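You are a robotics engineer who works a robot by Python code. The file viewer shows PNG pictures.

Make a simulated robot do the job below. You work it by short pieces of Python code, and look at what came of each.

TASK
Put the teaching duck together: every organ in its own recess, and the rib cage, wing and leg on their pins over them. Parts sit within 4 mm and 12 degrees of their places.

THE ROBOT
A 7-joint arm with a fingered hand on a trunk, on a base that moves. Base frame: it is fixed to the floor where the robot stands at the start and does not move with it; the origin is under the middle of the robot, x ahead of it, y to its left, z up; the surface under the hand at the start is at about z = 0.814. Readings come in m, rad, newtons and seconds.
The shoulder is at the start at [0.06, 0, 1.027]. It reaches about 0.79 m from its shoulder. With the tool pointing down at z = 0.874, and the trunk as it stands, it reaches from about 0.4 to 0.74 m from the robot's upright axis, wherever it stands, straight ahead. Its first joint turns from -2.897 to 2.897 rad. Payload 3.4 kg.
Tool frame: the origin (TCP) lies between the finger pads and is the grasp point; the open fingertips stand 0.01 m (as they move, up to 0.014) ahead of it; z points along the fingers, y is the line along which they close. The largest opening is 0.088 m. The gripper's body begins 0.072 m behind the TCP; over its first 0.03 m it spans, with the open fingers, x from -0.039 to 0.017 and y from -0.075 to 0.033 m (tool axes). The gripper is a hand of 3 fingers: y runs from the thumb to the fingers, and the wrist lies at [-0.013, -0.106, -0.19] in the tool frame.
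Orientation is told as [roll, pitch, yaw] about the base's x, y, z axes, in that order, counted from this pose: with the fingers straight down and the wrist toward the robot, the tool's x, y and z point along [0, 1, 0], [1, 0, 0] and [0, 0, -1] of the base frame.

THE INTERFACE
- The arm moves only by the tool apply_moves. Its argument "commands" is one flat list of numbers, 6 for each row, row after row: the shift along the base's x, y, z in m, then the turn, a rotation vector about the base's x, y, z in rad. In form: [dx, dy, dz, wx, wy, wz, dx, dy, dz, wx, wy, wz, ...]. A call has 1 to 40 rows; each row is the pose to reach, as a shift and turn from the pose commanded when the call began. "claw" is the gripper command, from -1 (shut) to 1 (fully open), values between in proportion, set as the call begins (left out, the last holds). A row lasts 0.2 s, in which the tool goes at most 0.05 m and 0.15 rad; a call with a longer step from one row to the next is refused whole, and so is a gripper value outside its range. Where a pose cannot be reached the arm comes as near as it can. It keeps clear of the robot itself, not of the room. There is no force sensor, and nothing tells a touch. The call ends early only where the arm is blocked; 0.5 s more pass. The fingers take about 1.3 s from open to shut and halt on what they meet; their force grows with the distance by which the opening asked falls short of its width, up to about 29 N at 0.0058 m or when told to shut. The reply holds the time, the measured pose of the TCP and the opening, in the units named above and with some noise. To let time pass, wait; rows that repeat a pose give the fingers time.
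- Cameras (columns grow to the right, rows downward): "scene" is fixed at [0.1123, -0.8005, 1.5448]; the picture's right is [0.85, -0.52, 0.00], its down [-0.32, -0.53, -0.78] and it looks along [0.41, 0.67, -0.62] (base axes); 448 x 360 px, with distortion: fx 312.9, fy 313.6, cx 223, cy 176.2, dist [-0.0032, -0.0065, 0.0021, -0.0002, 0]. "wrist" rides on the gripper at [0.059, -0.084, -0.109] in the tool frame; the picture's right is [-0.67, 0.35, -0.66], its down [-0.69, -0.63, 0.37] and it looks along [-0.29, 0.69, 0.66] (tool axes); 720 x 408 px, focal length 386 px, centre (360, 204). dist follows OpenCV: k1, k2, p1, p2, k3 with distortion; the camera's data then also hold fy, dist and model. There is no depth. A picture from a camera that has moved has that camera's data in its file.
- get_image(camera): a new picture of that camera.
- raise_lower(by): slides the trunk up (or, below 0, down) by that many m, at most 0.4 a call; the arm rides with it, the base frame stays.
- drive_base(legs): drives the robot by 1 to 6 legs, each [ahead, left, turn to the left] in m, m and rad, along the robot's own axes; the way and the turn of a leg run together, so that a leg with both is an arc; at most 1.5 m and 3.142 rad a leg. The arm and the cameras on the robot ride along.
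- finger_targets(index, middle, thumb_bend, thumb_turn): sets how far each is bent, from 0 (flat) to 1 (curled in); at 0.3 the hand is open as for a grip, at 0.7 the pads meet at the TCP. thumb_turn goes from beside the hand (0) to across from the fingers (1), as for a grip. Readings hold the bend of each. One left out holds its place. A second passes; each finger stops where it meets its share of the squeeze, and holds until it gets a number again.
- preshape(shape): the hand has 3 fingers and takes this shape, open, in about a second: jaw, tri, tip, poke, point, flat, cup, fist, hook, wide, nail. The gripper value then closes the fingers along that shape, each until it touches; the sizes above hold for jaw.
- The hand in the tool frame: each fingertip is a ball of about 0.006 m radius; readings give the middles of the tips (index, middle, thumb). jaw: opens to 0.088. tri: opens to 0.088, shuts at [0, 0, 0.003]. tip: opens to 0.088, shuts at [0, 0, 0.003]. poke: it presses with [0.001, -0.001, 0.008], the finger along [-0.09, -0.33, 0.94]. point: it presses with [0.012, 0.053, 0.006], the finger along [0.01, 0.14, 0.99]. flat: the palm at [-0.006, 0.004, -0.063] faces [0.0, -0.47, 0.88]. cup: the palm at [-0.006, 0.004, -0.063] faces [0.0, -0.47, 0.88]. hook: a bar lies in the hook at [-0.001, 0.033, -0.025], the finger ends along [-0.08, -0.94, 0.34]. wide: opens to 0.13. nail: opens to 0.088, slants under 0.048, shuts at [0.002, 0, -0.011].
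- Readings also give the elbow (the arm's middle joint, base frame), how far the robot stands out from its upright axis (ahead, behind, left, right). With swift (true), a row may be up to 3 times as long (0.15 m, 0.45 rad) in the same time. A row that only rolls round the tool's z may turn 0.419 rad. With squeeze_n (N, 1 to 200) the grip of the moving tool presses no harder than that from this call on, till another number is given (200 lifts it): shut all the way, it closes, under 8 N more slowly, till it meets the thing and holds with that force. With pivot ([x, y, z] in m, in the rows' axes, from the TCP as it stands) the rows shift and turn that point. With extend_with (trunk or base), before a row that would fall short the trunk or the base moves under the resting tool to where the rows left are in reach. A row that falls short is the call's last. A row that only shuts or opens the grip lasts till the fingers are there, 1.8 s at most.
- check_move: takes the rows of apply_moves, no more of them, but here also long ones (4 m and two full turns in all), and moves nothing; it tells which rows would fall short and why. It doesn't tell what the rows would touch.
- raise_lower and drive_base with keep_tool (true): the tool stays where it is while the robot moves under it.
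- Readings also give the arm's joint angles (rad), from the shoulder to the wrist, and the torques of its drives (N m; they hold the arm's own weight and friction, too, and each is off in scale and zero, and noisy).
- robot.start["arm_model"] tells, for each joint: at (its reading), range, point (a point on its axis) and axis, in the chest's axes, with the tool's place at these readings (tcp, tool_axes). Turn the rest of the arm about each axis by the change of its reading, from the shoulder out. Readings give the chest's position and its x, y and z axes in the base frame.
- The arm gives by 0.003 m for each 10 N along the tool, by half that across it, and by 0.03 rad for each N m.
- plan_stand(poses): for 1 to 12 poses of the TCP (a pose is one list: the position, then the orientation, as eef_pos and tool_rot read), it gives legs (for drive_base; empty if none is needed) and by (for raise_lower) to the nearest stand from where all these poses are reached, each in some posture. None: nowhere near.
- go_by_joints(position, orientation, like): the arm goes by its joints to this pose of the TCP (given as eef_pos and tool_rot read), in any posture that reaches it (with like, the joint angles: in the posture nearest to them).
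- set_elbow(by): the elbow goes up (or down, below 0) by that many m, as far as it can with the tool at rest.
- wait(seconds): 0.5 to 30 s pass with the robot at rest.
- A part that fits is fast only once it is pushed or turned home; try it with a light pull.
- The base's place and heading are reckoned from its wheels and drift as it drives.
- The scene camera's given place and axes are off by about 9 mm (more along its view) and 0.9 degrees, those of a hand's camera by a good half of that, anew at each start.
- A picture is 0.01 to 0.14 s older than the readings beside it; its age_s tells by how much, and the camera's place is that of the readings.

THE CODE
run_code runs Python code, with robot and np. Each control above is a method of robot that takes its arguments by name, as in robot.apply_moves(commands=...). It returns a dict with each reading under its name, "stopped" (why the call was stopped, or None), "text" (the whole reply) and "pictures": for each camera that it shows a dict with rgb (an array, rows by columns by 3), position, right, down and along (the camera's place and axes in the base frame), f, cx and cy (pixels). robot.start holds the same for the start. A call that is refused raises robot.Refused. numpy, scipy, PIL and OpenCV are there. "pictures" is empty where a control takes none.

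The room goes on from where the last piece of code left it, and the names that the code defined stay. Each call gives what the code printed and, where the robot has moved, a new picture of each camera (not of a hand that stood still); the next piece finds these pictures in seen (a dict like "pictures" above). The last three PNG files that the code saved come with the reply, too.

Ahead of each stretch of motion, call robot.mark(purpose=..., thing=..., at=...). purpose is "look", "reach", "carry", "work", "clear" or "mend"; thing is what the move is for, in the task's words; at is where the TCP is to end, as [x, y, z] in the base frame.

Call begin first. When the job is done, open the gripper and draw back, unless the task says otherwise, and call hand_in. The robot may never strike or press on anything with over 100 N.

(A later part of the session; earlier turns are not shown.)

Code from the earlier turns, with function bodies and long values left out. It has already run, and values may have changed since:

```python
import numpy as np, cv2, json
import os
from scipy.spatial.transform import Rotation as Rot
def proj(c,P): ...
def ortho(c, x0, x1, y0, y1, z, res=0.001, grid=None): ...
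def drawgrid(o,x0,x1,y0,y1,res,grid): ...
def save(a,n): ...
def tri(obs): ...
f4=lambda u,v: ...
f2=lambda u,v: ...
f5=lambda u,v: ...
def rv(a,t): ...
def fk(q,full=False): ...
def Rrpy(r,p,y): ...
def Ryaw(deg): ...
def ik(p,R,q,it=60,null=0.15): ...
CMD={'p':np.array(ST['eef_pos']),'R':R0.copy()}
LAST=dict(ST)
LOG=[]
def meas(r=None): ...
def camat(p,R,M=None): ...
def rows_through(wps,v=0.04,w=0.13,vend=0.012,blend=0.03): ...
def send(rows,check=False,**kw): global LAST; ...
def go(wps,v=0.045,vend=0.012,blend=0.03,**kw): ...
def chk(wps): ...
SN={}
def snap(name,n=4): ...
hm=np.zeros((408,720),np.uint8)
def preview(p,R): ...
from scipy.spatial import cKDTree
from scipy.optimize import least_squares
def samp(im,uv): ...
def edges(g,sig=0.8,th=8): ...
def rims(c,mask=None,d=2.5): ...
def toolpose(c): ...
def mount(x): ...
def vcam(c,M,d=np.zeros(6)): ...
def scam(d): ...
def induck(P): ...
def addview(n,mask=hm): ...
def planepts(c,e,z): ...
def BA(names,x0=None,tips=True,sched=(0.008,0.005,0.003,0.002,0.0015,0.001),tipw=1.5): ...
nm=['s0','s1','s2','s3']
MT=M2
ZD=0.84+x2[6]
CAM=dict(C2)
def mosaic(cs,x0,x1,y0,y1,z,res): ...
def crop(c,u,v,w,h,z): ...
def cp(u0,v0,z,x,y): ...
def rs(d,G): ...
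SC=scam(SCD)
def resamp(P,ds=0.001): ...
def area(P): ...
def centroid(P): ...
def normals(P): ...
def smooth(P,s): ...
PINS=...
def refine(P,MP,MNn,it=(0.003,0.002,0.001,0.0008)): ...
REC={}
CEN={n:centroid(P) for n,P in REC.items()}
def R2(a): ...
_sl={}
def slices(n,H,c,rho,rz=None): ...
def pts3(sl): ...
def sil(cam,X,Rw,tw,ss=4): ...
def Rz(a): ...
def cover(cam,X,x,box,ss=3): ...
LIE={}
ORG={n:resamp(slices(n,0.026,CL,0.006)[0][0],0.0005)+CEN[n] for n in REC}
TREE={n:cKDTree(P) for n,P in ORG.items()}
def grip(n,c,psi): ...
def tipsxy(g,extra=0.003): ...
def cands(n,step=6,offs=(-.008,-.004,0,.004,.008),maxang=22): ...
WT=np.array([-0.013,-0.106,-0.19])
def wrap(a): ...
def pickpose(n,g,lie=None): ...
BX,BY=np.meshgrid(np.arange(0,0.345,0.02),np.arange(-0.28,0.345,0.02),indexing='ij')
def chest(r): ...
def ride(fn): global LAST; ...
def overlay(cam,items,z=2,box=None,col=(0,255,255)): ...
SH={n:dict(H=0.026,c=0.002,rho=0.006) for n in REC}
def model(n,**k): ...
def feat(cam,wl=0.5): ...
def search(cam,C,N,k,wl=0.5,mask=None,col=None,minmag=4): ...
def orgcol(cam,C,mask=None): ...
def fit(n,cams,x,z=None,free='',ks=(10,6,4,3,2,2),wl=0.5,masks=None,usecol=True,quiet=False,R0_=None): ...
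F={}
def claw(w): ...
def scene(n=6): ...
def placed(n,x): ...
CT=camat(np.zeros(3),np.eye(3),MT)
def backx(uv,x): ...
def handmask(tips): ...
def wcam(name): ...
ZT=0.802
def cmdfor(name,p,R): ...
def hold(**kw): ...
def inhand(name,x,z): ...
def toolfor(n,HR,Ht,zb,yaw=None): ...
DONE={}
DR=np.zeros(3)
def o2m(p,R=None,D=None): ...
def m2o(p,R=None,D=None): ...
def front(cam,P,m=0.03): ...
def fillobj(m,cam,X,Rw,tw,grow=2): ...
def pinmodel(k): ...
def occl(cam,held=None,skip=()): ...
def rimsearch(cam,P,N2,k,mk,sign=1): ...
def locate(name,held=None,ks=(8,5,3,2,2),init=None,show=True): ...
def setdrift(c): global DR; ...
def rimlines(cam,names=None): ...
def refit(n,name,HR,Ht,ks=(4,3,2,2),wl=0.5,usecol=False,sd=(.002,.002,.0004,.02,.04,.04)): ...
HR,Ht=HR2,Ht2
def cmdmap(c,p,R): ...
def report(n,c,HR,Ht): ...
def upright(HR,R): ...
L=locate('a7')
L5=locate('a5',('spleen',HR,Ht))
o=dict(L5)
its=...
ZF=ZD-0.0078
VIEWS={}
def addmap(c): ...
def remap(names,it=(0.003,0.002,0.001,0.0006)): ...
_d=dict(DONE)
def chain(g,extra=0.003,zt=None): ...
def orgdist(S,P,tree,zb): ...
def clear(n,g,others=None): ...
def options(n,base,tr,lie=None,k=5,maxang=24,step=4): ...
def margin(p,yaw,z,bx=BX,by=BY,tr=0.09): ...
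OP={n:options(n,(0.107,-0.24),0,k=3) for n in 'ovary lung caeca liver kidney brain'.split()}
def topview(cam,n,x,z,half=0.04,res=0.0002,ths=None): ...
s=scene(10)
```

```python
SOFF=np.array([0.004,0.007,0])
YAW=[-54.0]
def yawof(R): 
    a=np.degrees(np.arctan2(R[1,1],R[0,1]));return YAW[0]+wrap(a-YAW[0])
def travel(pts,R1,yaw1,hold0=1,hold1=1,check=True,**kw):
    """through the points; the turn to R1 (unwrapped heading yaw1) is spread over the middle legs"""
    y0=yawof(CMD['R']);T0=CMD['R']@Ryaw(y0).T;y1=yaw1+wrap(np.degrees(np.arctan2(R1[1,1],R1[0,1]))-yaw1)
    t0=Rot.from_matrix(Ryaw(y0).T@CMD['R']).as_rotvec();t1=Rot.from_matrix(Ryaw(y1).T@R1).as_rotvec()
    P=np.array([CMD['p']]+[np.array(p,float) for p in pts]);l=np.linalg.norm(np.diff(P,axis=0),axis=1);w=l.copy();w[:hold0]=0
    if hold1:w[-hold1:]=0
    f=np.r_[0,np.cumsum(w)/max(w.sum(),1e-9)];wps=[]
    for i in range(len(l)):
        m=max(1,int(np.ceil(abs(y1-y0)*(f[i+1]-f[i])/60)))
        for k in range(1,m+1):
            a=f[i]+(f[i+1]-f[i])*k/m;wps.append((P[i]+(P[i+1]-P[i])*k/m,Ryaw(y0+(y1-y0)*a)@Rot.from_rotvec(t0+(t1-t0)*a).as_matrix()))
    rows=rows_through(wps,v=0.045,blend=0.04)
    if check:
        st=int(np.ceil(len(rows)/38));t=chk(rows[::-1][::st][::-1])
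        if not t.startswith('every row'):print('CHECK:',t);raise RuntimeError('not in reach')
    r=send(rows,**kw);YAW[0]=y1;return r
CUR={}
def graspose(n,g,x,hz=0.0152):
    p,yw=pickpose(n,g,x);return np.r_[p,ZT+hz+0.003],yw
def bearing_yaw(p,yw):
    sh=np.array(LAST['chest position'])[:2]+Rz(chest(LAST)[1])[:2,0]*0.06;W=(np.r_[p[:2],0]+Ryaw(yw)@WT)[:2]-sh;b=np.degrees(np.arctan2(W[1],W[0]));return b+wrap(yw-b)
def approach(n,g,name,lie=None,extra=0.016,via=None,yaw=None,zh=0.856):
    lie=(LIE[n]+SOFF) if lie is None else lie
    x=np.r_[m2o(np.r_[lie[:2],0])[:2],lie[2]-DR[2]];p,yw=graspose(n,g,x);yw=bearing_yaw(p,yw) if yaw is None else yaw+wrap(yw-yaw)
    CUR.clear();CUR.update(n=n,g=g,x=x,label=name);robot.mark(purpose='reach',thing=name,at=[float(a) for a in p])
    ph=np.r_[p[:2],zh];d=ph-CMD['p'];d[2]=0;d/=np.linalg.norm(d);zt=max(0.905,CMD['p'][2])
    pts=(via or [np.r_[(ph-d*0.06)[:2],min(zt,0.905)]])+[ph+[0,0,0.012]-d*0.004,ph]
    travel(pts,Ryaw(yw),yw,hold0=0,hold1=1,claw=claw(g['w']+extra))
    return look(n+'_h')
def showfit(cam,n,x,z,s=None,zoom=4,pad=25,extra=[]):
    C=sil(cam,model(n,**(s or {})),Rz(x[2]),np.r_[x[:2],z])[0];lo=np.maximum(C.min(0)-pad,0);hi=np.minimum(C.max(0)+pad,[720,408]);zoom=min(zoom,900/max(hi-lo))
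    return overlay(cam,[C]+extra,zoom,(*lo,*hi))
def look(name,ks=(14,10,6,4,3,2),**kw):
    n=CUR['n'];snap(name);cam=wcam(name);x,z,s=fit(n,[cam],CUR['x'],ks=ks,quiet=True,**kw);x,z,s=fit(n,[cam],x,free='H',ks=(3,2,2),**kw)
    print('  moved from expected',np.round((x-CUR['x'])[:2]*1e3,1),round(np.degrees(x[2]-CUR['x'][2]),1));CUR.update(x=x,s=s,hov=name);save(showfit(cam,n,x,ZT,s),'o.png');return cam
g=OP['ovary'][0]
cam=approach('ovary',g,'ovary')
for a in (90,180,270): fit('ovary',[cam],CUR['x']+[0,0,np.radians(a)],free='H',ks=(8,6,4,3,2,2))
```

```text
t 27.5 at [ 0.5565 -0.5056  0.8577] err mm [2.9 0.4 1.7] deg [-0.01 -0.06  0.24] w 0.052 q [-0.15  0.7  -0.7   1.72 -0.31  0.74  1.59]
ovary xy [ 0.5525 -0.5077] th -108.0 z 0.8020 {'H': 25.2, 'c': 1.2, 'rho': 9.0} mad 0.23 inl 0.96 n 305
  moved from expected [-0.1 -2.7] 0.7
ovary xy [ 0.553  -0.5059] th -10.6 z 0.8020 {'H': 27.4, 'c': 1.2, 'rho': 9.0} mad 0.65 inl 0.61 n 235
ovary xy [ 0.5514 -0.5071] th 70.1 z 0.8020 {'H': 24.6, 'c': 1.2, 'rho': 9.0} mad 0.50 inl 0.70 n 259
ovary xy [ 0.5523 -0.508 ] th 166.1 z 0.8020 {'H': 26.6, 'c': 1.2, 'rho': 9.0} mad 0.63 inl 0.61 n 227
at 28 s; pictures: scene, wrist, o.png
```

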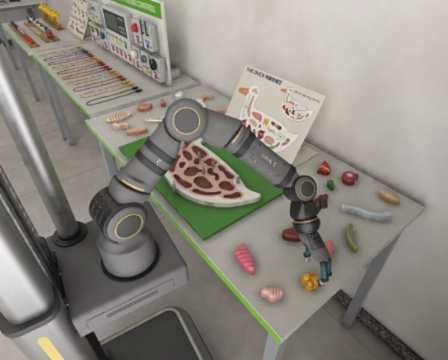

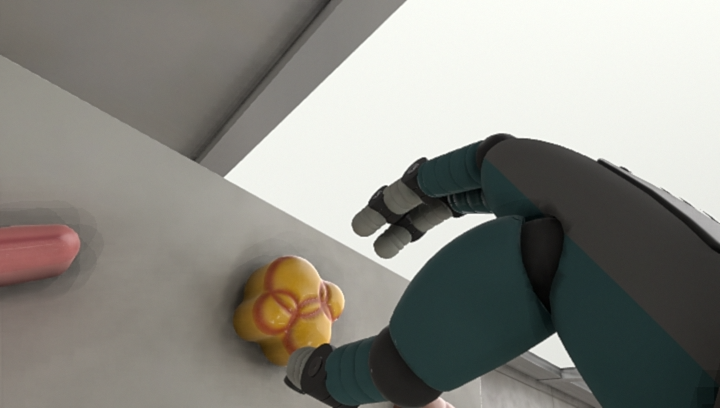

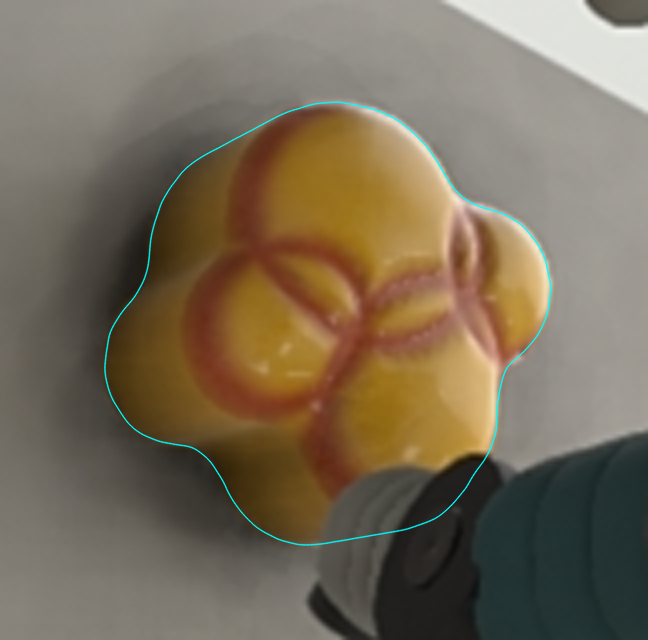

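```python
def tipgap(n,HR,Ht,tips):
    T=(np.array(tips)-Ht)@HR;P=ORG[n]-CEN[n];d,i=cKDTree(P).query(T[:,:2]);return np.round((d-0.006)*1e3,1),np.round(T[:,2]*1e3,1)
def grasp(sq=10,hz=0.0152,**kw):
    n,g=CUR['n'],CUR['g'];p,yw=graspose(n,g,CUR['x'],hz);pg,Rg=cmdfor(CUR['hov'],p,Ryaw(yw))
    go([(np.r_[pg[:2],min(CMD['p'][2],pg[2]+0.024)],Rg),(pg,Rg)],v=0.025,blend=0.01)
    r=hold(claw=-1,squeeze_n=sq);return measure_grip(**kw)
def measure_grip(**kw):
    n=CUR['n'];name=n+'_g';snap(name);cam=wcam(name);SH[n]=dict(CUR['s'])
    x,z,s=fit(n,[cam],CUR['x'],ks=(10,6,4,3),quiet=True,**kw);x,z,s=fit(n,[cam],x,free='Hr',ks=(3,2,2),**kw);SH[n]=s
    xf,zf,sf=fit(n,[cam],x,free='Hz',ks=(2,2),**kw)
    HR,Ht=inhand(name,x,ZT);CUR.update(HR=HR,Ht=Ht,xg=x,tips=LAST['fingertips'])
    print('  pushed',np.round((x-CUR['x'])[:2]*1e3,1),round(np.degrees(x[2]-CUR['x'][2]),1),'Ht',np.round(Ht*1e3,1),'tip gaps/heights',tipgap(n,HR,Ht,LAST['fingertips']),'free z:',tipgap(n,*inhand(name,xf,zf),LAST['fingertips'])[0],LAST['fingertips'])
    save(showfit(cam,n,x,ZT),'o.png');return cam
cam=grasp()
```

```text
t 28.7 at [ 0.5553 -0.5088  0.8209] err mm [ 3.  -0.3  1.5] deg [-0.08 -0.1   0.2 ] w 0.052 q [-0.13  0.78 -0.68  1.72 -0.3   0.65  1.62]
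t 30.2 at [ 0.5553 -0.5087  0.8211] err mm [ 3.  -0.2  1.7] deg [-0.08 -0.1   0.2 ] w 0.0342 q [-0.13  0.78 -0.68  1.72 -0.3   0.65  1.62]
ovary xy [ 0.5531 -0.5067] th -109.7 z 0.8020 {'H': 30.0, 'c': 1.2, 'rho': 14.0} mad 0.11 inl 1.00 n 180
ovary xy [ 0.5531 -0.5067] th -109.7 z 0.8019 {'H': 28.3, 'c': 1.2, 'rho': 14.0} mad 0.11 inl 0.98 n 179
  pushed [0.7 1. ] -1.7 Ht [-1.1 -2.  18.8] tip gaps/heights (array([-2.2, -0.2, -2.4]), array([16.5, 16.1, 16.9])) free z: [-2.2 -0.2 -2.3] [[0.0054, 0.0213, 0.0024], [-0.0095, 0.0232, 0.0027], [0.0008, -0.0233, 0.0019]]
at 30 s; pictures: scene, wrist, o.png
```

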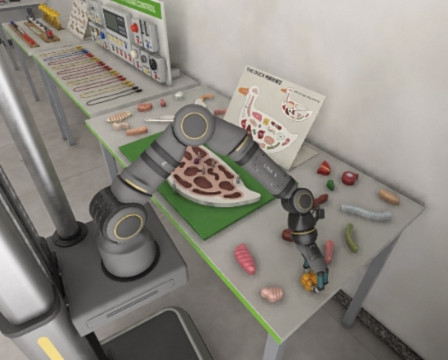

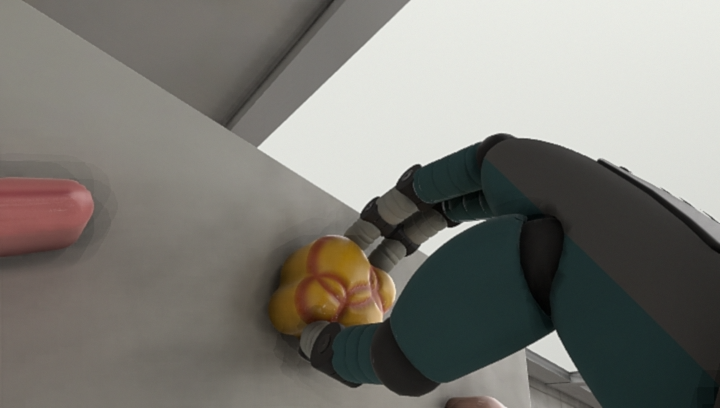

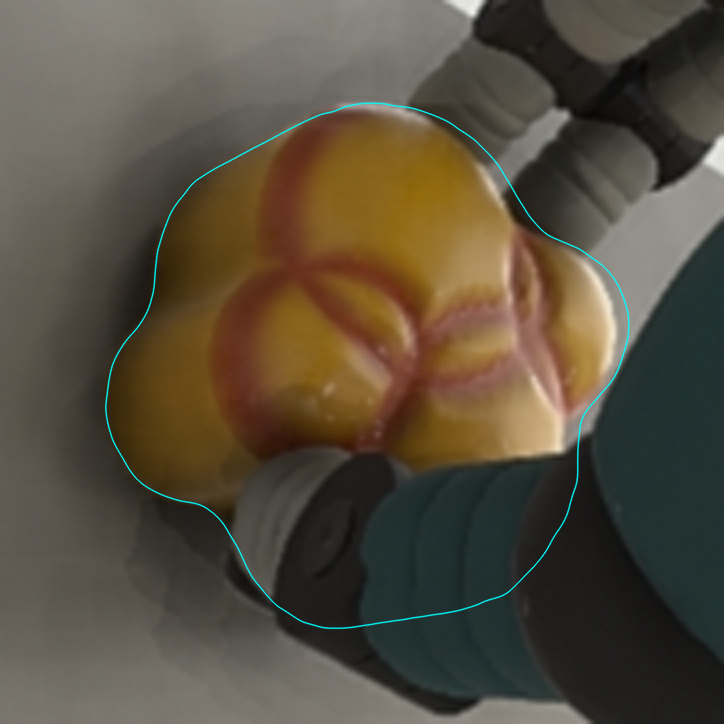

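```python
def bestshape(n,cam,x,z=None,**kw):
    best=None
    for rho in (0.006,0.008,0.011,0.014):
        SH[n]=dict(H=0.0225+rho*0.45,c=0.0012,rho=rho);xx,zz,s=fit(n,[cam],x,z=z,free='H',ks=(3,2,2),quiet=True,**kw)
        C,N,XS=sil(cam,model(n,**s),Rz(xx[2]),np.r_[xx[:2],zz]);E,ok,b=search(cam,C,N,2,kw.get('wl',.5),cam['mask'],orgcol(cam,C,cam['mask']) if kw.get('usecol',True) else None)
        e=np.minimum(np.linalg.norm(E-C,axis=1)[ok],1.0).mean()
        if best is None or e<best[0]:best=(e,xx,s)
    SH[n]=best[2];return best[1]
def measure_grip(**kw):
    n=CUR['n'];name=n+'_g';snap(name);cam=wcam(name);SH[n]=dict(CUR['s'])
    x,z,s=fit(n,[cam],CUR['x'],ks=(10,6,4,3),quiet=True,**kw);x=bestshape(n,cam,x,**kw)
    x,z,s=fit(n,[cam],x,ks=(2,),**kw);xf,zf,sf=fit(n,[cam],x,free='Hz',ks=(2,2),quiet=True,**kw)
    HR,Ht=inhand(name,x,ZT);CUR.update(HR=HR,Ht=Ht,xg=x,tips=LAST['fingertips'])
    print('  pushed',np.round((x-CUR['x'])[:2]*1e3,1),round(np.degrees(x[2]-CUR['x'][2]),1),'Ht',np.round(Ht*1e3,1),'tip gaps/heights',*tipgap(n,HR,Ht,LAST['fingertips']),'| free z %.4f'%zf,np.round((xf-x)[:2]*1e3,1),tipgap(n,*inhand(name,xf,zf),LAST['fingertips'])[0])
    save(showfit(cam,n,x,ZT),'o.png');return cam
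cam=measure_grip();os.remove('o.png')
def awayoff(n,want=0.0055):
    off=np.zeros(2)
    for it in range(5):
        for p in PINS.values():
            d,i=TREE[n].query(np.array(p)-off)
            if d-0.006<want: e=ORG[n][i]+off-np.array(p);off+=e/np.linalg.norm(e)*(want-(d-0.006))
    return off
def carry(via=None,yaw=None,hb=0.005,zt=0.892,**kw):
    n,HR,Ht=CUR['n'],CUR['HR'],CUR['Ht'];off=awayoff(n);pp,Rp=m2o(*toolfor(n,HR,Ht,ZD+hb));pp[:2]+=off;pp[2]-=0.0015
    yw=np.degrees(np.arctan2(Rp[1,1],Rp[0,1]));yw=bearing_yaw(pp,yw) if yaw is None else yaw+wrap(yw-yaw)
    robot.mark(purpose='carry',thing=CUR['label'],at=[float(a) for a in pp-[0,0,hb+0.005]])
    p0=CMD['p'].copy();zt=zt+Ht[2];d=pp-p0;d[2]=0;d/=np.linalg.norm(d)
    pts=([np.r_[p0[:2],p0[2]+0.045],np.r_[(p0+d*0.04)[:2],zt+0.005]] if p0[2]<0.87 else [])+(via or [])+[np.r_[pp[:2],zt+0.012],np.r_[pp[:2],zt-0.025],pp]
    travel(pts,Rp,yw,hold0=1 if p0[2]<0.87 else 0,hold1=2);return overview(n+'_o',**kw)
def overview(name,ks=(10,6,4,3,2,2),usecol=True,wl=0.5):
    n,HR,Ht=CUR['n'],CUR['HR'],CUR['Ht'];snap(name);L=locate(name,(n,HR,Ht),ks=ks);setdrift(L);CUR['L']=L;addmap(L)
    print('tips moved',np.round((np.array(LAST['fingertips'])-CUR['tips'])*1e3,1).tolist())
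    report(n,L,HR,Ht);CUR['re']=refit(n,name,HR,Ht,ks=(3,2,2),usecol=usecol,wl=wl,sd=(.001,.001,.0003,.01,.03,.02));report(n,L,*CUR['re'])
    C=sil(CT,model(n),HR,Ht)[0];A=np.vstack([C]+rimlines(L,[n]));lo=np.maximum(A.min(0)-20,0);hi=np.minimum(A.max(0)+20,[720,408]);z=min(4,900/max(hi-lo))
    o=dict(L);o['rgb']=(255*(L['rgb']/255.)**0.75).astype(np.uint8)
    save(overlay(o,rimlines(L)+[(C,(255,255,0))],z,(*lo,*hi)),'o.png');return L
L=carry()
```

```text
ovary xy [ 0.5531 -0.5067] th -109.6 z 0.8020 {'H': 28.2, 'c': 1.2, 'rho': 14.0} mad 0.12 inl 1.00 n 180
  pushed [0.7 1. ] -1.6 Ht [-1.1 -2.  18.8] tip gaps/heights [-2.2 -0.2 -2.3] [16.5 16.1 16.9] | free z 0.8017 [-0.1 -0.2] [-2.3 -0.4 -2.1]
t 34.6 at [0.5727 0.0634 0.8574] err mm [ 0.8 -0.3  2.1] deg [-0.    0.03  0.04] w 0.0299 q [-0.96  0.52 -0.27  1.83 -0.68  0.32  1.18]
locate d mm [-0.2 -0.3  1.6] deg [-0.31  0.02  0.09] mad 0.17 inl 1.00 n 380
drift [ 3.6 -4.7] -0.14 dz 2.9
tips moved [[-0.5, -0.1, 0.8], [0.4, -2.1, 0.5], [-1.0, 0.1, 1.4]]
ovary off mm [0.61 1.86] bottom over top mm 6.4 rot deg [-0.3  0.1  0.1]
in hand change mm [-0.2 -0.9  2.9] deg [-4.4 -2.9  0.2] bottom moved [-1.   0.3  2.9] mad 0.16 inl 1.00 n 194
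ovary off mm [1.04 0.89] bottom over top mm 3.4 rot deg [-2.4 -4.7 -0.1]
at 35 s; pictures: scene, wrist, o.png
```

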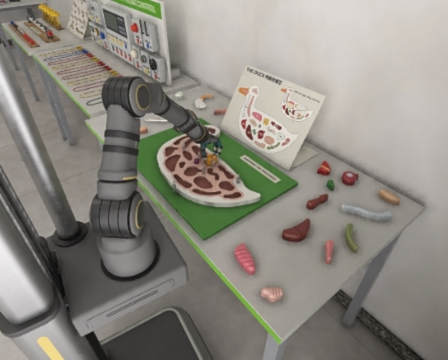

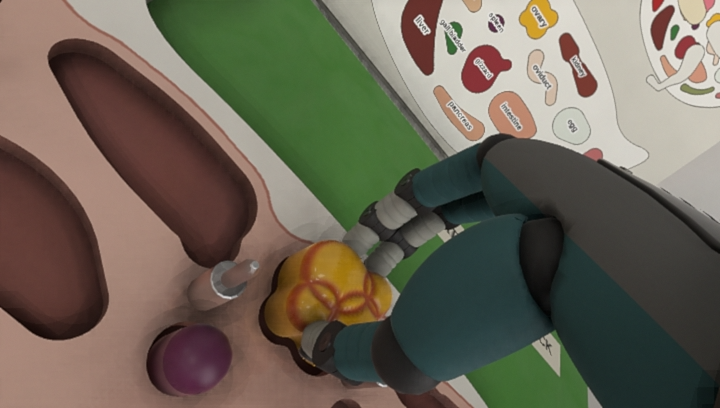

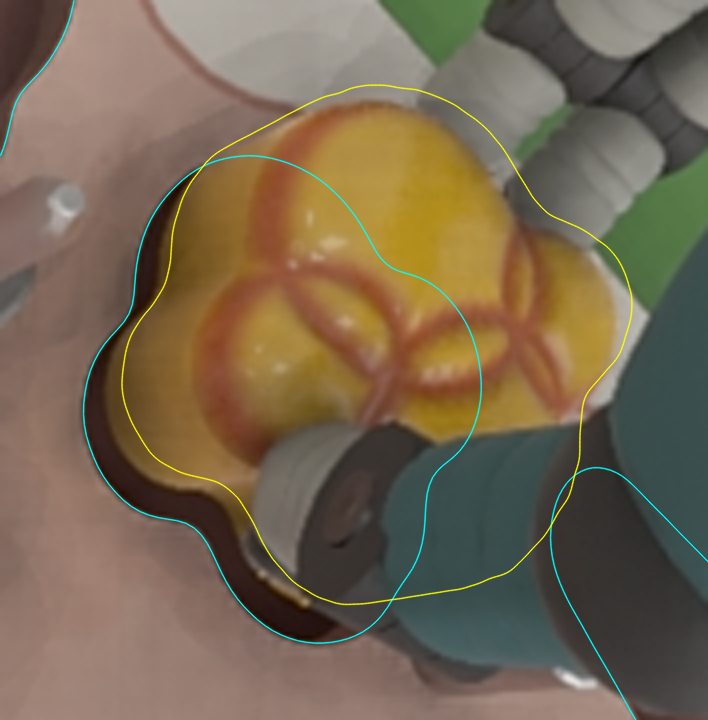

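```python
n='ovary'
R_,t_=refit(n,'ovary_o',*CUR['re'],ks=(3,2,2,2),usecol=True,sd=(.003,.003,.003,.1,.1,.05));report(n,L,R_,t_)
print(tipgap(n,R_,t_,LAST['fingertips']),LAST['fingertips'])
def showhand(L,n,HR,Ht,f='o.png'):
    C=sil(CT,model(n),HR,Ht)[0];A=np.vstack([C]+rimlines(L,[n]));lo=np.maximum(A.min(0)-20,0);hi=np.minimum(A.max(0)+20,[720,408]);z=min(4,900/max(hi-lo))
    o=dict(L);o['rgb']=(255*(L['rgb']/255.)**0.75).astype(np.uint8)
    save(overlay(o,rimlines(L)+[(C,(255,255,0))],z,(*lo,*hi)),f)
showhand(L,n,R_,t_)
```

```text
in hand change mm [ 0.  -0.   0.1] deg [-0.2 -0.2  0. ] bottom moved [-0.   0.1  0.1] mad 0.14 inl 1.00 n 194
ovary off mm [1.11 0.86] bottom over top mm 3.4 rot deg [-2.5 -5.  -0.1]
(array([-1.2, -1. , -3.9]), array([17.1, 16.3, 20.3])) [[0.0049, 0.0212, 0.0032], [-0.0091, 0.0211, 0.0032], [-0.0002, -0.0232, 0.0033]]
at 35 s; pictures: o.png
```

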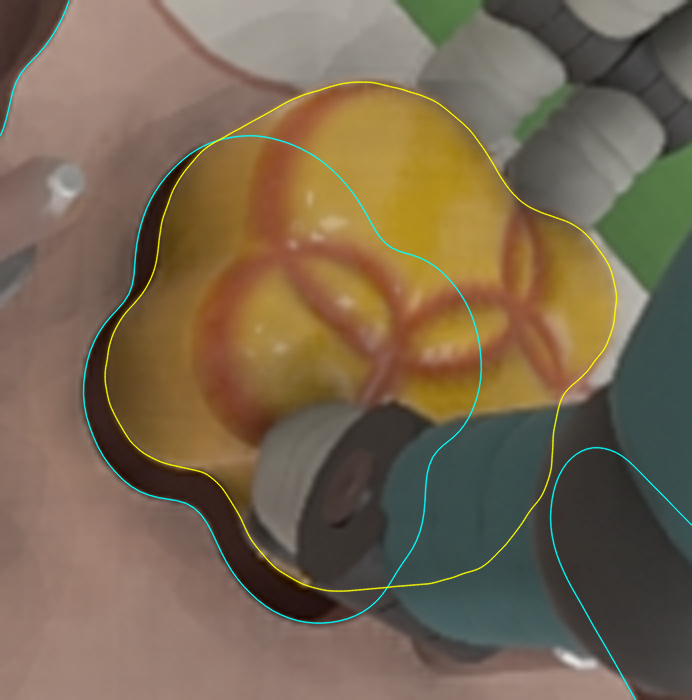

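```python
def insert(HR=None,Ht=None,depth=0.007,dxy=(0,0)):
    n,L=CUR['n'],CUR['L']
    if HR is not None:CUR.update(HR=HR,Ht=Ht)
    HR,Ht=CUR['HR'],CUR['Ht'];T=(np.array(LAST['fingertips'])-Ht)@HR;depth=min(depth,T[:,2].min()-0.006-0.0012)
    pin,Rp=toolfor(n,HR,Ht,ZD-depth);pin[:2]+=dxy;z0=(L['tool'][0]+L['tool'][1]@Ht)[2]
    zs=[max(z0-0.001,ZD+0.003),ZD+0.0015,ZD-depth/2,ZD-depth];rows=[cmdmap(L,pin+[0,0,z-(ZD-depth)],Rp) for z in zs]
    send(rows);name=n+'_i';snap(name);L2=locate(name,(n,HR,Ht));report(n,L2,HR,Ht);CUR['Li']=L2
    print('tips',LAST['fingertips']);showhand(L2,n,HR,Ht);return L2
L2=insert(R_,t_)
```

```text
t 35.8 at [0.5746 0.0622 0.8469] err mm [1.9 0.4 2.1] deg [0.08 0.04 0.06] w 0.0298 q [-0.77  0.54 -0.11  1.8  -0.54  0.32  1.01]
locate d mm [-1.2 -0.3  2.2] deg [-0.15 -0.   -0.16] mad 0.16 inl 1.00 n 354
ovary off mm [-0.3   0.01] bottom over top mm -5.8 rot deg [ 0.3 -0.1 -0.2]
tips [[0.0052, 0.0199, 0.0035], [-0.0091, 0.0211, 0.0032], [0.0011, -0.0232, 0.0031]]
at 36 s; pictures: scene, wrist, o.png
```

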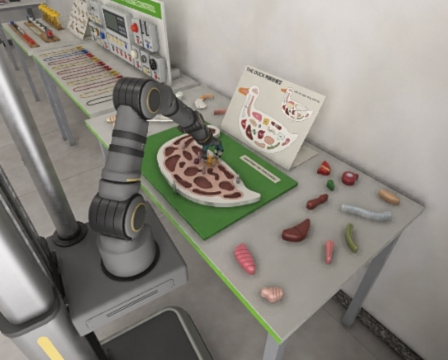

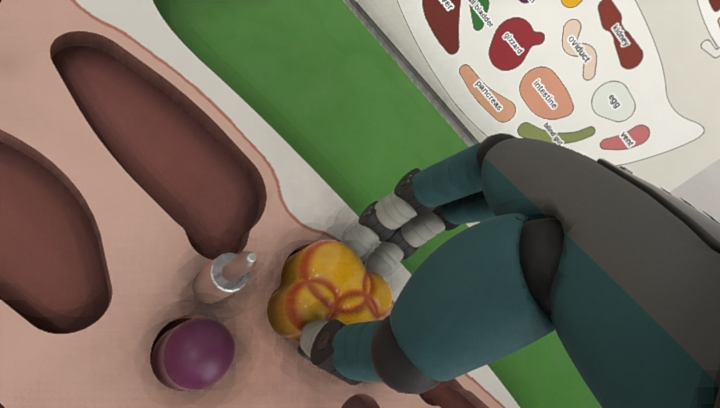

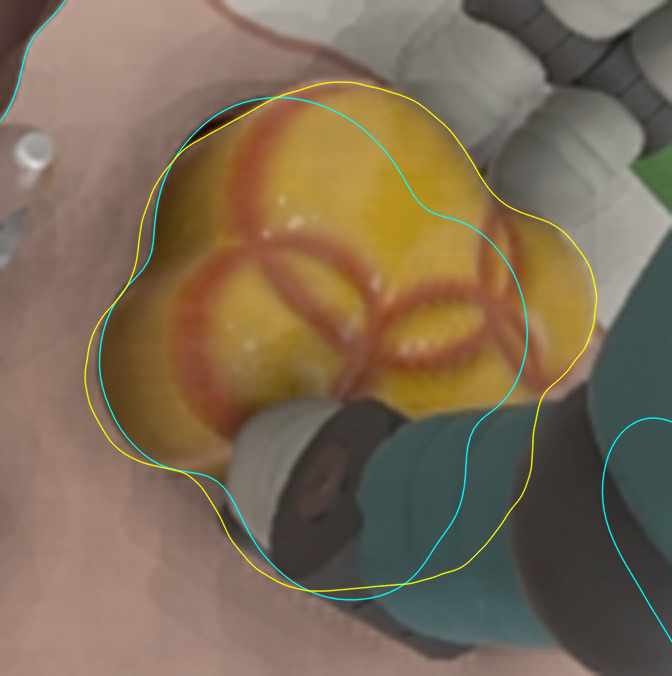

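```python
def verify(n,L,show=True,wl=0.5,usecol=False,quiet=False):
    m=occl(L,skip=(n,)) if n in DONE else occl(L);X=model(n);out=[]
    others=wcam(L['name'])['mask'].copy()
    for k,p in PINS.items():
        if np.linalg.norm(np.array(p)-L['position'][:2])<np.linalg.norm(CEN[n]-L['position'][:2])+0.02: fillobj(others,L,pinmodel(k),np.eye(3),np.r_[p,ZD],2)
    d=np.zeros(6)
    def pose(d): return Rot.from_rotvec(d[3:]).as_matrix(),np.r_[CEN[n],ZF]+d[:3]
    for k in (6,4,3,2):
        R,t=pose(d);C,N,XS=sil(L,X,R,t);E,ok,b=search(L,C,N,k,wl,others,orgcol(L,C,others) if usecol else None);ok&=XS[:,2]>0.011;E=E-(C-proj(L,XS@R.T+t))
        def res(d):
            R,t=pose(d);return np.r_[((proj(L,XS[ok]@R.T+t)-E[ok])*N[ok]).sum(1),d/np.array([.0003,.0003,.002,.01,.01,.02])]
        so=least_squares(res,d,loss='soft_l1',f_scale=0.7,x_scale=0.001);d=so.x
    r=so.fun[:-6];print('seat',n,'mm',np.round(d[:3]*1e3,1),'deg',np.round(np.degrees(d[3:]),1),'mad %.2f n %d'%(np.median(np.abs(r)),len(r)))
    C=sil(L,X,np.eye(3),np.r_[CEN[n],ZF])[0];lo=np.maximum(C.min(0)-20,0);hi=np.minimum(C.max(0)+20,[720,408]);z=min(4,700/max(hi-lo))
    o=dict(L);o['rgb']=(255*(L['rgb']/255.)**0.75).astype(np.uint8);im=overlay(o,[C],z,(*lo,*hi))
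    if show:save(im,'v.png')
    return im
def release(extra=0.011,zup=0.905,**kw):
    n=CUR['n'];robot.mark(purpose='clear',thing=CUR['label'],at=[float(CMD['p'][0]),float(CMD['p'][1]),zup])
    hold(claw=claw(max(LAST['width'],CUR['g']['w']-0.004)+extra))
    go([(np.r_[CMD['p'][:2],zup],CMD['R'])],v=0.035)
    DONE[n]=np.r_[CEN[n],0,ZF];snap(n+'_v');L=locate(n+'_v');addmap(L);verify(n,L,**kw);return L
L=release()
```

```text
t 37.0 at [0.5741 0.0624 0.8461] err mm [1.4 0.6 1.3] deg [0.08 0.04 0.06] w 0.0427 q [-0.78  0.54 -0.12  1.8  -0.54  0.32  1.01]
t 38.4 at [0.5742 0.0621 0.9068] err mm [1.5 0.3 1.8] deg [0.08 0.04 0.06] w 0.0427 q [-0.7   0.41 -0.03  1.76 -0.46  0.48  0.88]
locate d mm [-0.6 -0.3  1.6] deg [-0.    0.02  0.04] mad 0.14 inl 1.00 n 466
seat ovary mm [-0.6  0.   3.2] deg [ 0.1 -0.3 -0.3] mad 0.18 n 138
at 38 s; pictures: scene, wrist, v.png
```

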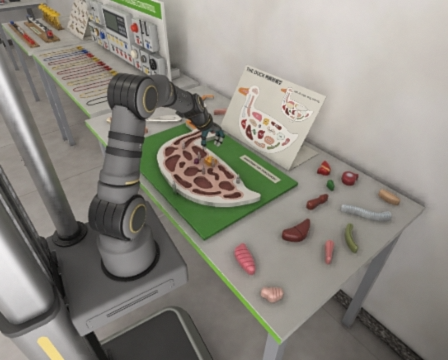

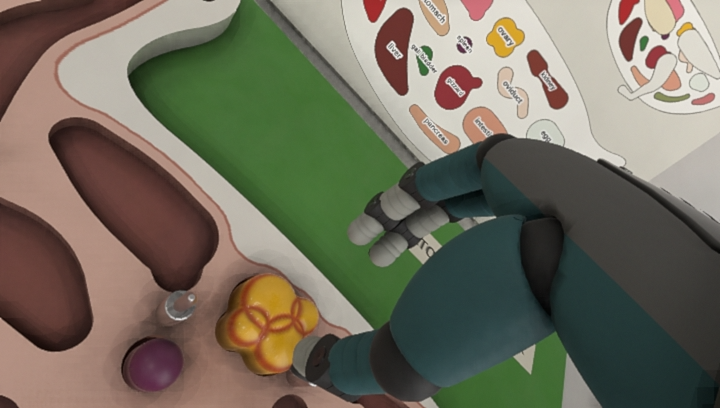

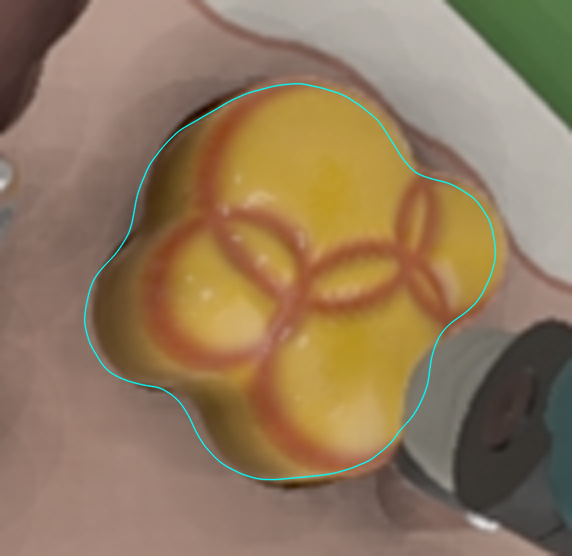

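```python
def lcam(name):
    c=camat(*SN[name]['loc'],MT);c['rgb']=SN[name]['rgb'];c['mask']=handmask(SN[name]['read']['fingertips']);c['name']=name;return c
def mverify(n,names,sd=(.001,.001,.004,.01,.01,.02),usecol=False,wl=0.5,show=True):
    cams=[lcam(k) for k in names];X=model(n);d=np.zeros(6);ms=[]
    for L in cams:
        m=L['mask'].copy();dn=np.linalg.norm(CEN[n]-L['position'][:2])
        for k,p in PINS.items():
            if np.linalg.norm(np.array(p)-L['position'][:2])<dn+0.02: fillobj(m,L,pinmodel(k),np.eye(3),np.r_[p,ZD],2)
        ms.append(m)
    def pose(d): return Rot.from_rotvec(d[3:]).as_matrix(),np.r_[CEN[n],ZF]+d[:3]
    for k in (6,4,3,2):
        R,t=pose(d);D=[]
        for L,m in zip(cams,ms):
            C,N,XS=sil(L,X,R,t);E,ok,b=search(L,C,N,k,wl,m,orgcol(L,C,m) if usecol else None);ok&=XS[:,2]>0.011;E=E-(C-proj(L,XS@R.T+t));D.append((L,XS[ok],E[ok],N[ok]))
        def res(d):
            R,t=pose(d);return np.concatenate([((proj(L,XS@R.T+t)-E)*N).sum(1) for L,XS,E,N in D]+[d/np.array(sd)])
        so=least_squares(res,d,loss='soft_l1',f_scale=0.7,x_scale=0.001);d=so.x
    r=so.fun[:-6];print('seat',n,'mm',np.round(d[:3]*1e3,1),'deg',np.round(np.degrees(d[3:]),1),'mad %.2f n %d'%(np.median(np.abs(r)),len(r)));return d
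mverify('spleen',['a7','ovary_o','ovary_i','ovary_v']);
# top features of the ovary: on the table and seated
def zo(name,box,z=6):
    o=crop(SN[name],*box,z);return o
save(np.hstack([zo('ovary_h',(230,245,125,125),4),zo('ovary_g',(270,230,125,125),4),zo('ovary_v',(205,260,125,125),4)]),'o.png')
```

```text
seat spleen mm [-0.5  0.1  0.6] deg [ 3.3 -0.2 -0.7] mad 0.29 n 479
at 38 s; pictures: o.png
```

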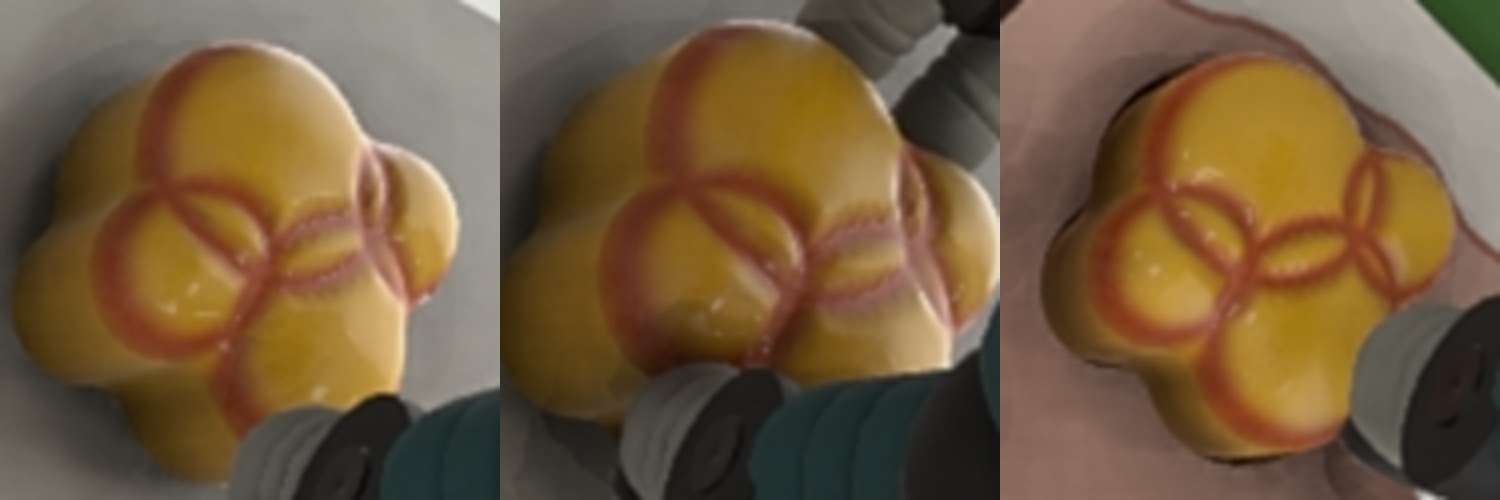

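```python
def chain(g,extra=0.0035,zt=None,_c=chain): return _c(g,extra,ZD+0.0072)
for n in ('stomach','gall','kidney','gizzard','heart','intestine','pancreas','egg','cloaca','oviduct','gullet','windpipe'):
    cs=cands(n,maxang=22);u=[]
    for g in cs:
        if all(abs(wrap(g['a']-k['a']))>35 for k in u):u.append(g)
    print(n,' | '.join('%d° w%.0f q%.0f pin%.0f %s%.1f'%(g['a'],g['w']*1e3,g['q'],g['dp']*1e3,g['m'][:4],g['dm']*1e3) for g in u[:4]))
g=OP['lung'][0]
cam=approach('lung',g,'lung',yaw=-185)
```

```text
stomach 354° w28 q5 pin24 live-5.1 | 168° w29 q5 pin32 live-6.0
gall 60° w36 q16 pin40 stom1.7 | 330° w19 q11 pin21 live-7.3 | 144° w20 q10 pin30 live-9.1 | 294° w24 q20 pin39 live-7.2
kidney 0° w15 q3 pin33 ovid1.0 | 180° w17 q13 pin30 ovid-2.2
gizzard 210° w58 q9 pin23 sple3.2 | 18° w58 q16 pin23 panc3.9 | 72° w55 q9 pin23 inte-0.6 | 246° w56 q9 pin28 inte0.1
heart 144° w35 q4 pin15 stom14.6 | 318° w35 q16 pin7 live5.5 | 108° w42 q22 pin32 live0.3 | 282° w44 q21 pin28 live-3.4
intestine 12° w46 q6 pin15 caec1.8 | 186° w46 q7 pin27 panc-4.0 | 222° w53 q16 pin4 caec-7.0 | 150° w57 q20 pin46 panc-9.6
pancreas 186° w22 q2 pin14 gizz9.8 | 18° w23 q5 pin16 gizz2.1
egg 132° w54 q13 pin15 inte4.2 | 312° w54 q13 pin11 cloa2.5 | 210° w42 q6 pin15 kidn-0.8 | 42° w42 q12 pin16 kidn-1.5
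cloaca 348° w57 q21 pin35 caec14.5 | 168° w56 q21 pin39 caec3.8 | 258° w21 q10 pin33 egg-4.4 | 78° w23 q8 pin22 egg-5.8
oviduct 216° w14 q20 pin8 inte1.8 | 30° w13 q13 pin8 kidn-2.4 | 180° w20 q16 pin3 inte0.6 | 312° w31 q21 pin5 kidn-2.3
gullet 288° w19 q9 pin49 wind-5.5 | 102° w19 q12 pin54 wind-8.7
windpipe 96° w12 q3 pin52 gull-4.7 | 276° w12 q5 pin42 gull-7.7
CHECK: would fall short: row 24 (row 24: joint 4 at its end (1 is at the shoulder); short by 0.014 m and 4.171 rad; another posture of the arm reaches the last pose; with extend_with the robot looks for a place from which the rows are in reach)
fingertips at the last pose, as now bent (base frame): [[0.417, -0.361, 0.853], [0.419, -0.347, 0.853], [0.475, -0.36, 0.855]]
Traceback (most recent call last):
  File "code44", line 8, in <module>
    cam=approach('lung',g,'lung',yaw=-185)
  File "code37", line 32, in approach
    travel(pts,Ryaw(yw),yw,hold0=0,hold1=1,claw=claw(g['w']+extra))
    ~~~~~~^^^^^^^^^^^^^^^^^^^^^^^^^^^^^^^^^^^^^^^^^^^^^^^^^^^^^^^^^
  File "code37", line 19, in travel
    if not t.startswith('every row'):print('CHECK:',t);raise RuntimeError('not in reach')
                                                       ^^^^^^^^^^^^^^^^^^^^^^^^^^^^^^^^^^
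RuntimeError: not in reach
at 38 s; pictures: scene, wrist
```

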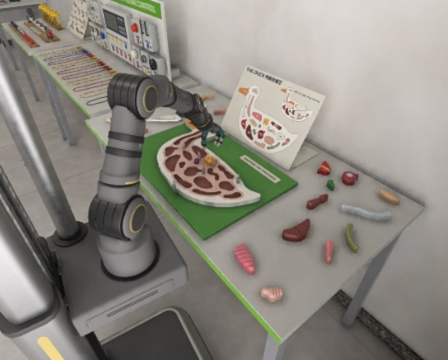

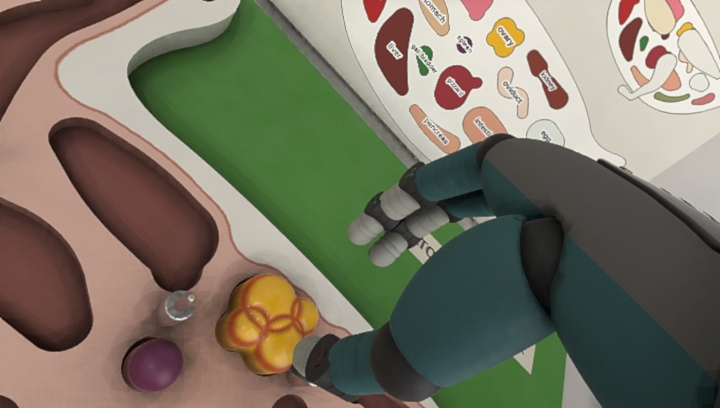

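```python
def flat(rows):
    c=[];prev=np.zeros(3)
    for p,R in rows:
        w=Rot.from_matrix(R@CMD['R'].T).as_rotvec();a=np.linalg.norm(w)
        if a>1e-6:
            alt=w*(1-2*np.pi/a)
            if np.linalg.norm(alt-prev)<np.linalg.norm(w-prev):w=alt
        prev=w;c+=list(np.array(p)-CMD['p'])+list(w)
    return [float(x) for x in c]
def chk(wps): return robot.check_move(commands=flat(wps))['text']
def send(rows,**kw):
    global LAST
    for i in range(0,len(rows),40):
        ch=rows[i:i+40];r=robot.apply_moves(commands=flat(ch),**kw);LAST=r;LOG.append({k:v for k,v in r.items() if k!='pictures'})
        CMD['p']=np.array(ch[-1][0]);CMD['R']=ch[-1][1]
        pm,Rm=meas(r);e=pm-CMD['p'];er=Rot.from_matrix(Rm@CMD['R'].T).as_rotvec()
        if r['stopped'] or np.linalg.norm(e)>0.007 or np.linalg.norm(er)>0.03:
            print('!!',r['text']);raise RuntimeError('move fell short')
    print('t',r['time'],'at',pm,'err',np.round(e*1e3,1),np.round(np.degrees(er),1),'w',r['width'],'q',np.round(r['joint angles'],1),'chest z',r['chest position'][2])
    return r
for n in REC:
    if n not in DONE: SH[n]=dict(H=0.0275,c=0.0012,rho=0.011)
def scheck(names):
    s=scene(4)
    for n in names:
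        x,_,_=fit(n,[s],LIE[n],ks=(4,3,3),quiet=True,usecol=n not in('egg','windpipe'),wl=0.5 if n not in('egg','windpipe') else 1.5)
        C=sil(SC,model(n),Rz(LIE[n][2]),np.r_[LIE[n][:2],ZT])[0];m=np.zeros((360,448),np.uint8);cv2.fillPoly(m,[np.round(C).astype(np.int32)],1)
        print(n,'diff %.1f'%np.abs(s['rgb'].astype(float)-SC['rgb'])[m>0].mean(),end='; ')
    print()
scheck(['caeca','lung','liver','tongue','brain','kidney','windpipe'])
g=OP['caeca'][0]
cam=approach('caeca',g,'blind gut',lie=np.r_[o2m(np.r_[F['caeca'][0][:2]+[0.003,-0.002],0])[:2],F['caeca'][0][2]],extra=0.02)
```

```text
caeca diff 0.9; lung diff 7.9; liver diff 1.4; tongue diff 2.0; brain diff 1.9; kidney diff 2.3; windpipe diff 0.9; 
t 42.2 at [ 0.7581 -0.454   0.8571] err [ 1.3 -1.6  1.1] [0.1 0.  0. ] w 0.0344 q [ 0.2  1.  -0.2  1.1 -0.2  0.5  0.6] chest z 1.026
caeca xy [ 0.7586 -0.4574] th -89.3 z 0.8020 {'H': 27.7, 'c': 1.2, 'rho': 11.0} mad 0.09 inl 1.00 n 340
  moved from expected [-0.4 -1.1] -0.6
at 42 s; pictures: scene, wrist, o.png
```

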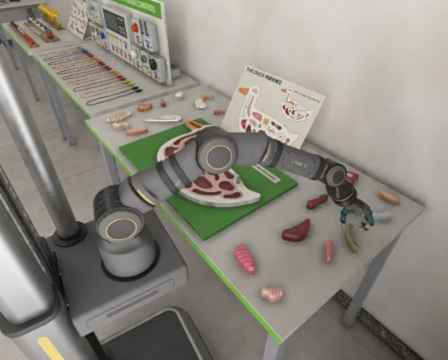

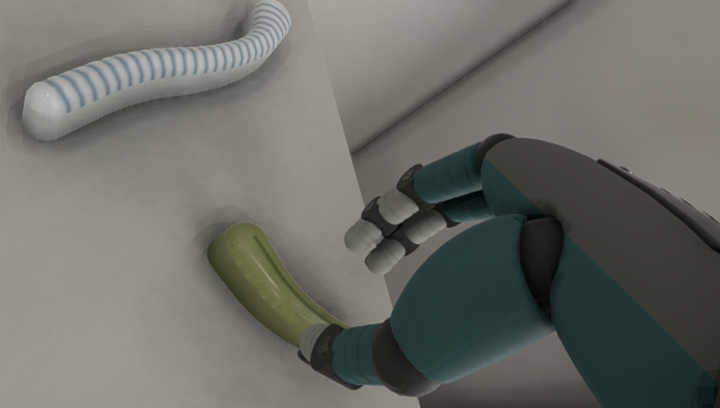

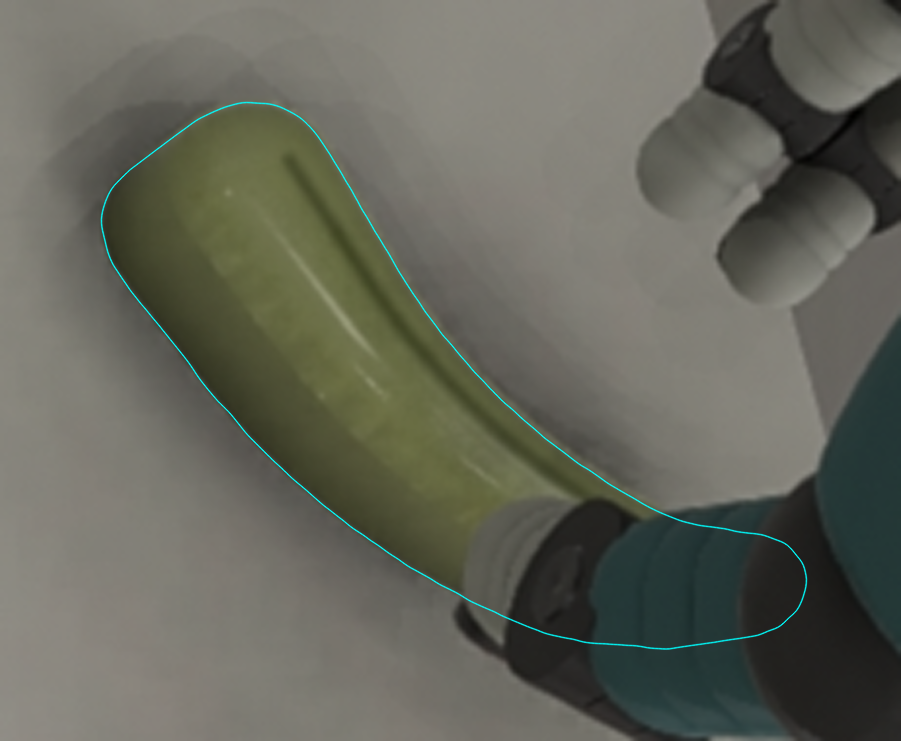

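```python
cam=grasp(hz=0.012)
```

```text
t 43.4 at [ 0.7586 -0.4523  0.8181] err [ 2.4 -0.   1.8] [0.1 0.1 0.1] w 0.0344 q [ 0.2  1.  -0.3  1.1 -0.2  0.5  0.6] chest z 1.026
t 45.1 at [ 0.7585 -0.4523  0.8179] err [ 2.3 -0.   1.6] [0.1 0.1 0.1] w 0.0112 q [ 0.2  1.  -0.3  1.1 -0.2  0.5  0.6] chest z 1.026
caeca xy [ 0.7569 -0.4549] th -86.9 z 0.8020 {'H': 27.5, 'c': 1.2, 'rho': 11.0} mad 0.16 inl 0.95 n 260
  pushed [-1.7  2.4] 2.4 Ht [-2.2  1.1 15.5] tip gaps/heights [-1.3  0.3 -2.3] [13.2 12.2 13.5] | free z 0.8056 [-1.2  1.7] [ 0.8  2.2 -4.3]
at 45 s; pictures: scene, wrist, o.png
```

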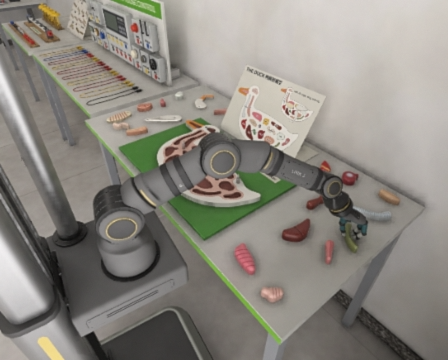

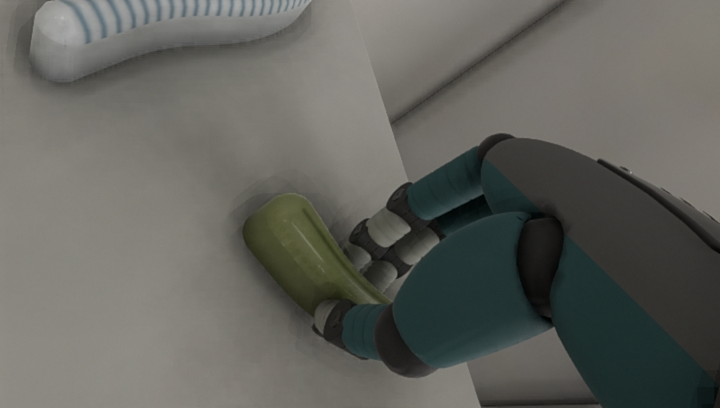

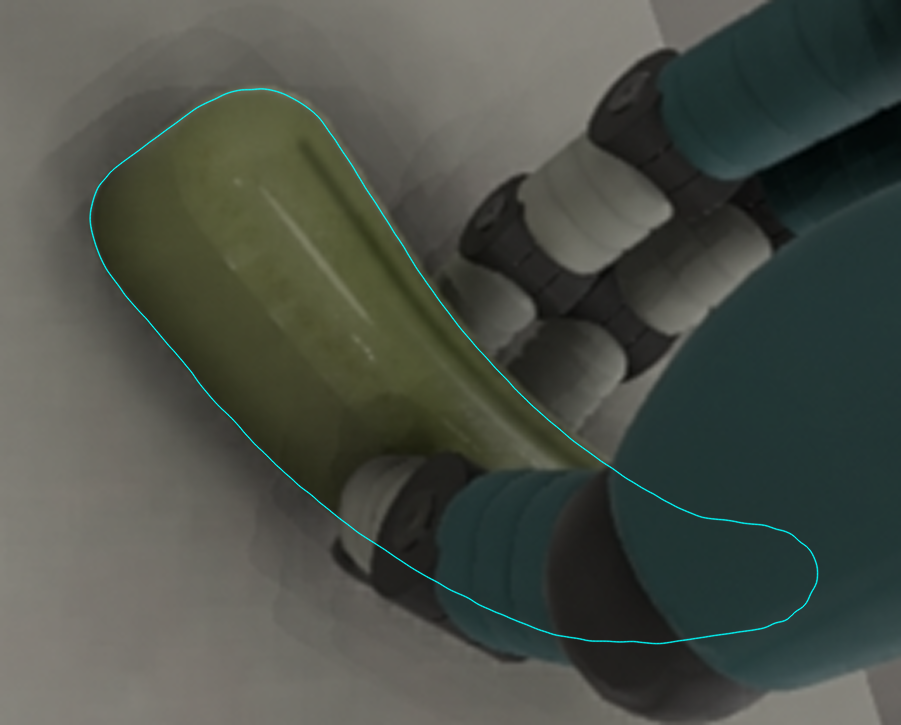

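```python
def refit(n,name,HR,Ht,ks=(4,3,2,2),wl=0.5,usecol=True,sd=(.002,.002,.0012,.05,.04,.04),tipw=0.0007,extra_mask=None,quiet=False):
    cam=dict(CT);cam['rgb']=SN[name]['rgb'];tips=np.array(SN[name]['read']['fingertips']);mk=handmask(tips);X=model(n);d=np.zeros(6)
    if extra_mask is not None:mk=mk|extra_mask
    O=X[0][:,:2];tr=cKDTree(O);NO=normals(O);s=SH[n]
    def pose(d):
        Q=Rot.from_rotvec(d[3:]).as_matrix();g=np.array([0,0,0.003]);return Q@HR,Q@(Ht-g)+g+d[:3]
    def gaps(R,t):
        T=(tips-t)@R;_,i=tr.query(T[:,:2]);a=((T[:,:2]-O[i])*NO[i]).sum(1);return np.hypot(a+s['rho'],np.maximum(T[:,2]-(s['H']-s['rho']),0))-s['rho']-0.006,T[:,2]
    for k in ks:
        R,t=pose(d);C,N,XS=sil(cam,X,R,t);E,ok,b=search(cam,C,N,k,wl,mk,orgcol(cam,C,mk) if usecol else None);E=E-(C-proj(cam,XS@R.T+t))
        def res(d):
            R,t=pose(d);g=gaps(R,t)[0]
            return np.r_[((proj(cam,XS[ok]@R.T+t)-E[ok])*N[ok]).sum(1),d/np.array(sd),(min(g[0],g[1])-g[2])/tipw]
        def loss(z):
            f=max(0.6,k/4)**2;r=np.array([f*np.log1p(z/f)*0.5,0.5/(1+z/f),-0.5/f/(1+z/f)**2]);r[0,-7:]=z[-7:];r[1,-7:]=1;r[2,-7:]=0;return r
        so=least_squares(res,d,loss=loss,x_scale=0.001);d=so.x
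    r=so.fun[:-7];R,t=pose(d);g,h=gaps(R,t)
    if not quiet:print('in hand change mm',np.round(d[:3]*1e3,1),'deg',np.round(np.degrees(d[3:]),1),'bottom moved',np.round((t-Ht)*1e3,1),'gaps',np.round(g*1e3,1),'h',np.round(h*1e3,1),'mad %.2f inl %.2f n %d'%(np.median(np.abs(r)),np.mean(np.abs(r)<1),len(r)))
    return R,t
def showtool(name,n,HR,Ht,f='o.png'):
    cam=dict(CT);cam['rgb']=(255*(SN[name]['rgb']/255.)**0.8).astype(np.uint8);C=sil(CT,model(n),HR,Ht)[0];lo=np.maximum(C.min(0)-20,0);hi=np.minimum(C.max(0)+20,[720,408]);z=min(4,750/max(hi-lo))
    save(overlay(cam,[(C,(255,255,0))],z,(*lo,*hi)),f)
n='caeca';bestshape(n,wcam('caeca_h'),CUR['x']);print(SH[n])
HR,Ht=refit(n,'caeca_g',CUR['HR'],CUR['Ht']);showtool('caeca_g',n,HR,Ht)
```

```text
{'H': 0.027699726087734213, 'c': 0.0012, 'rho': 0.011}
in hand change mm [-0.1  0.4  0.5] deg [ 0.6 -0.4  0.3] bottom moved [-0.2  0.2  0.5] gaps [-1.7  0.  -2. ] h [13.8 12.7 13.9] mad 0.15 inl 0.95 n 262
at 45 s; pictures: o.png
```

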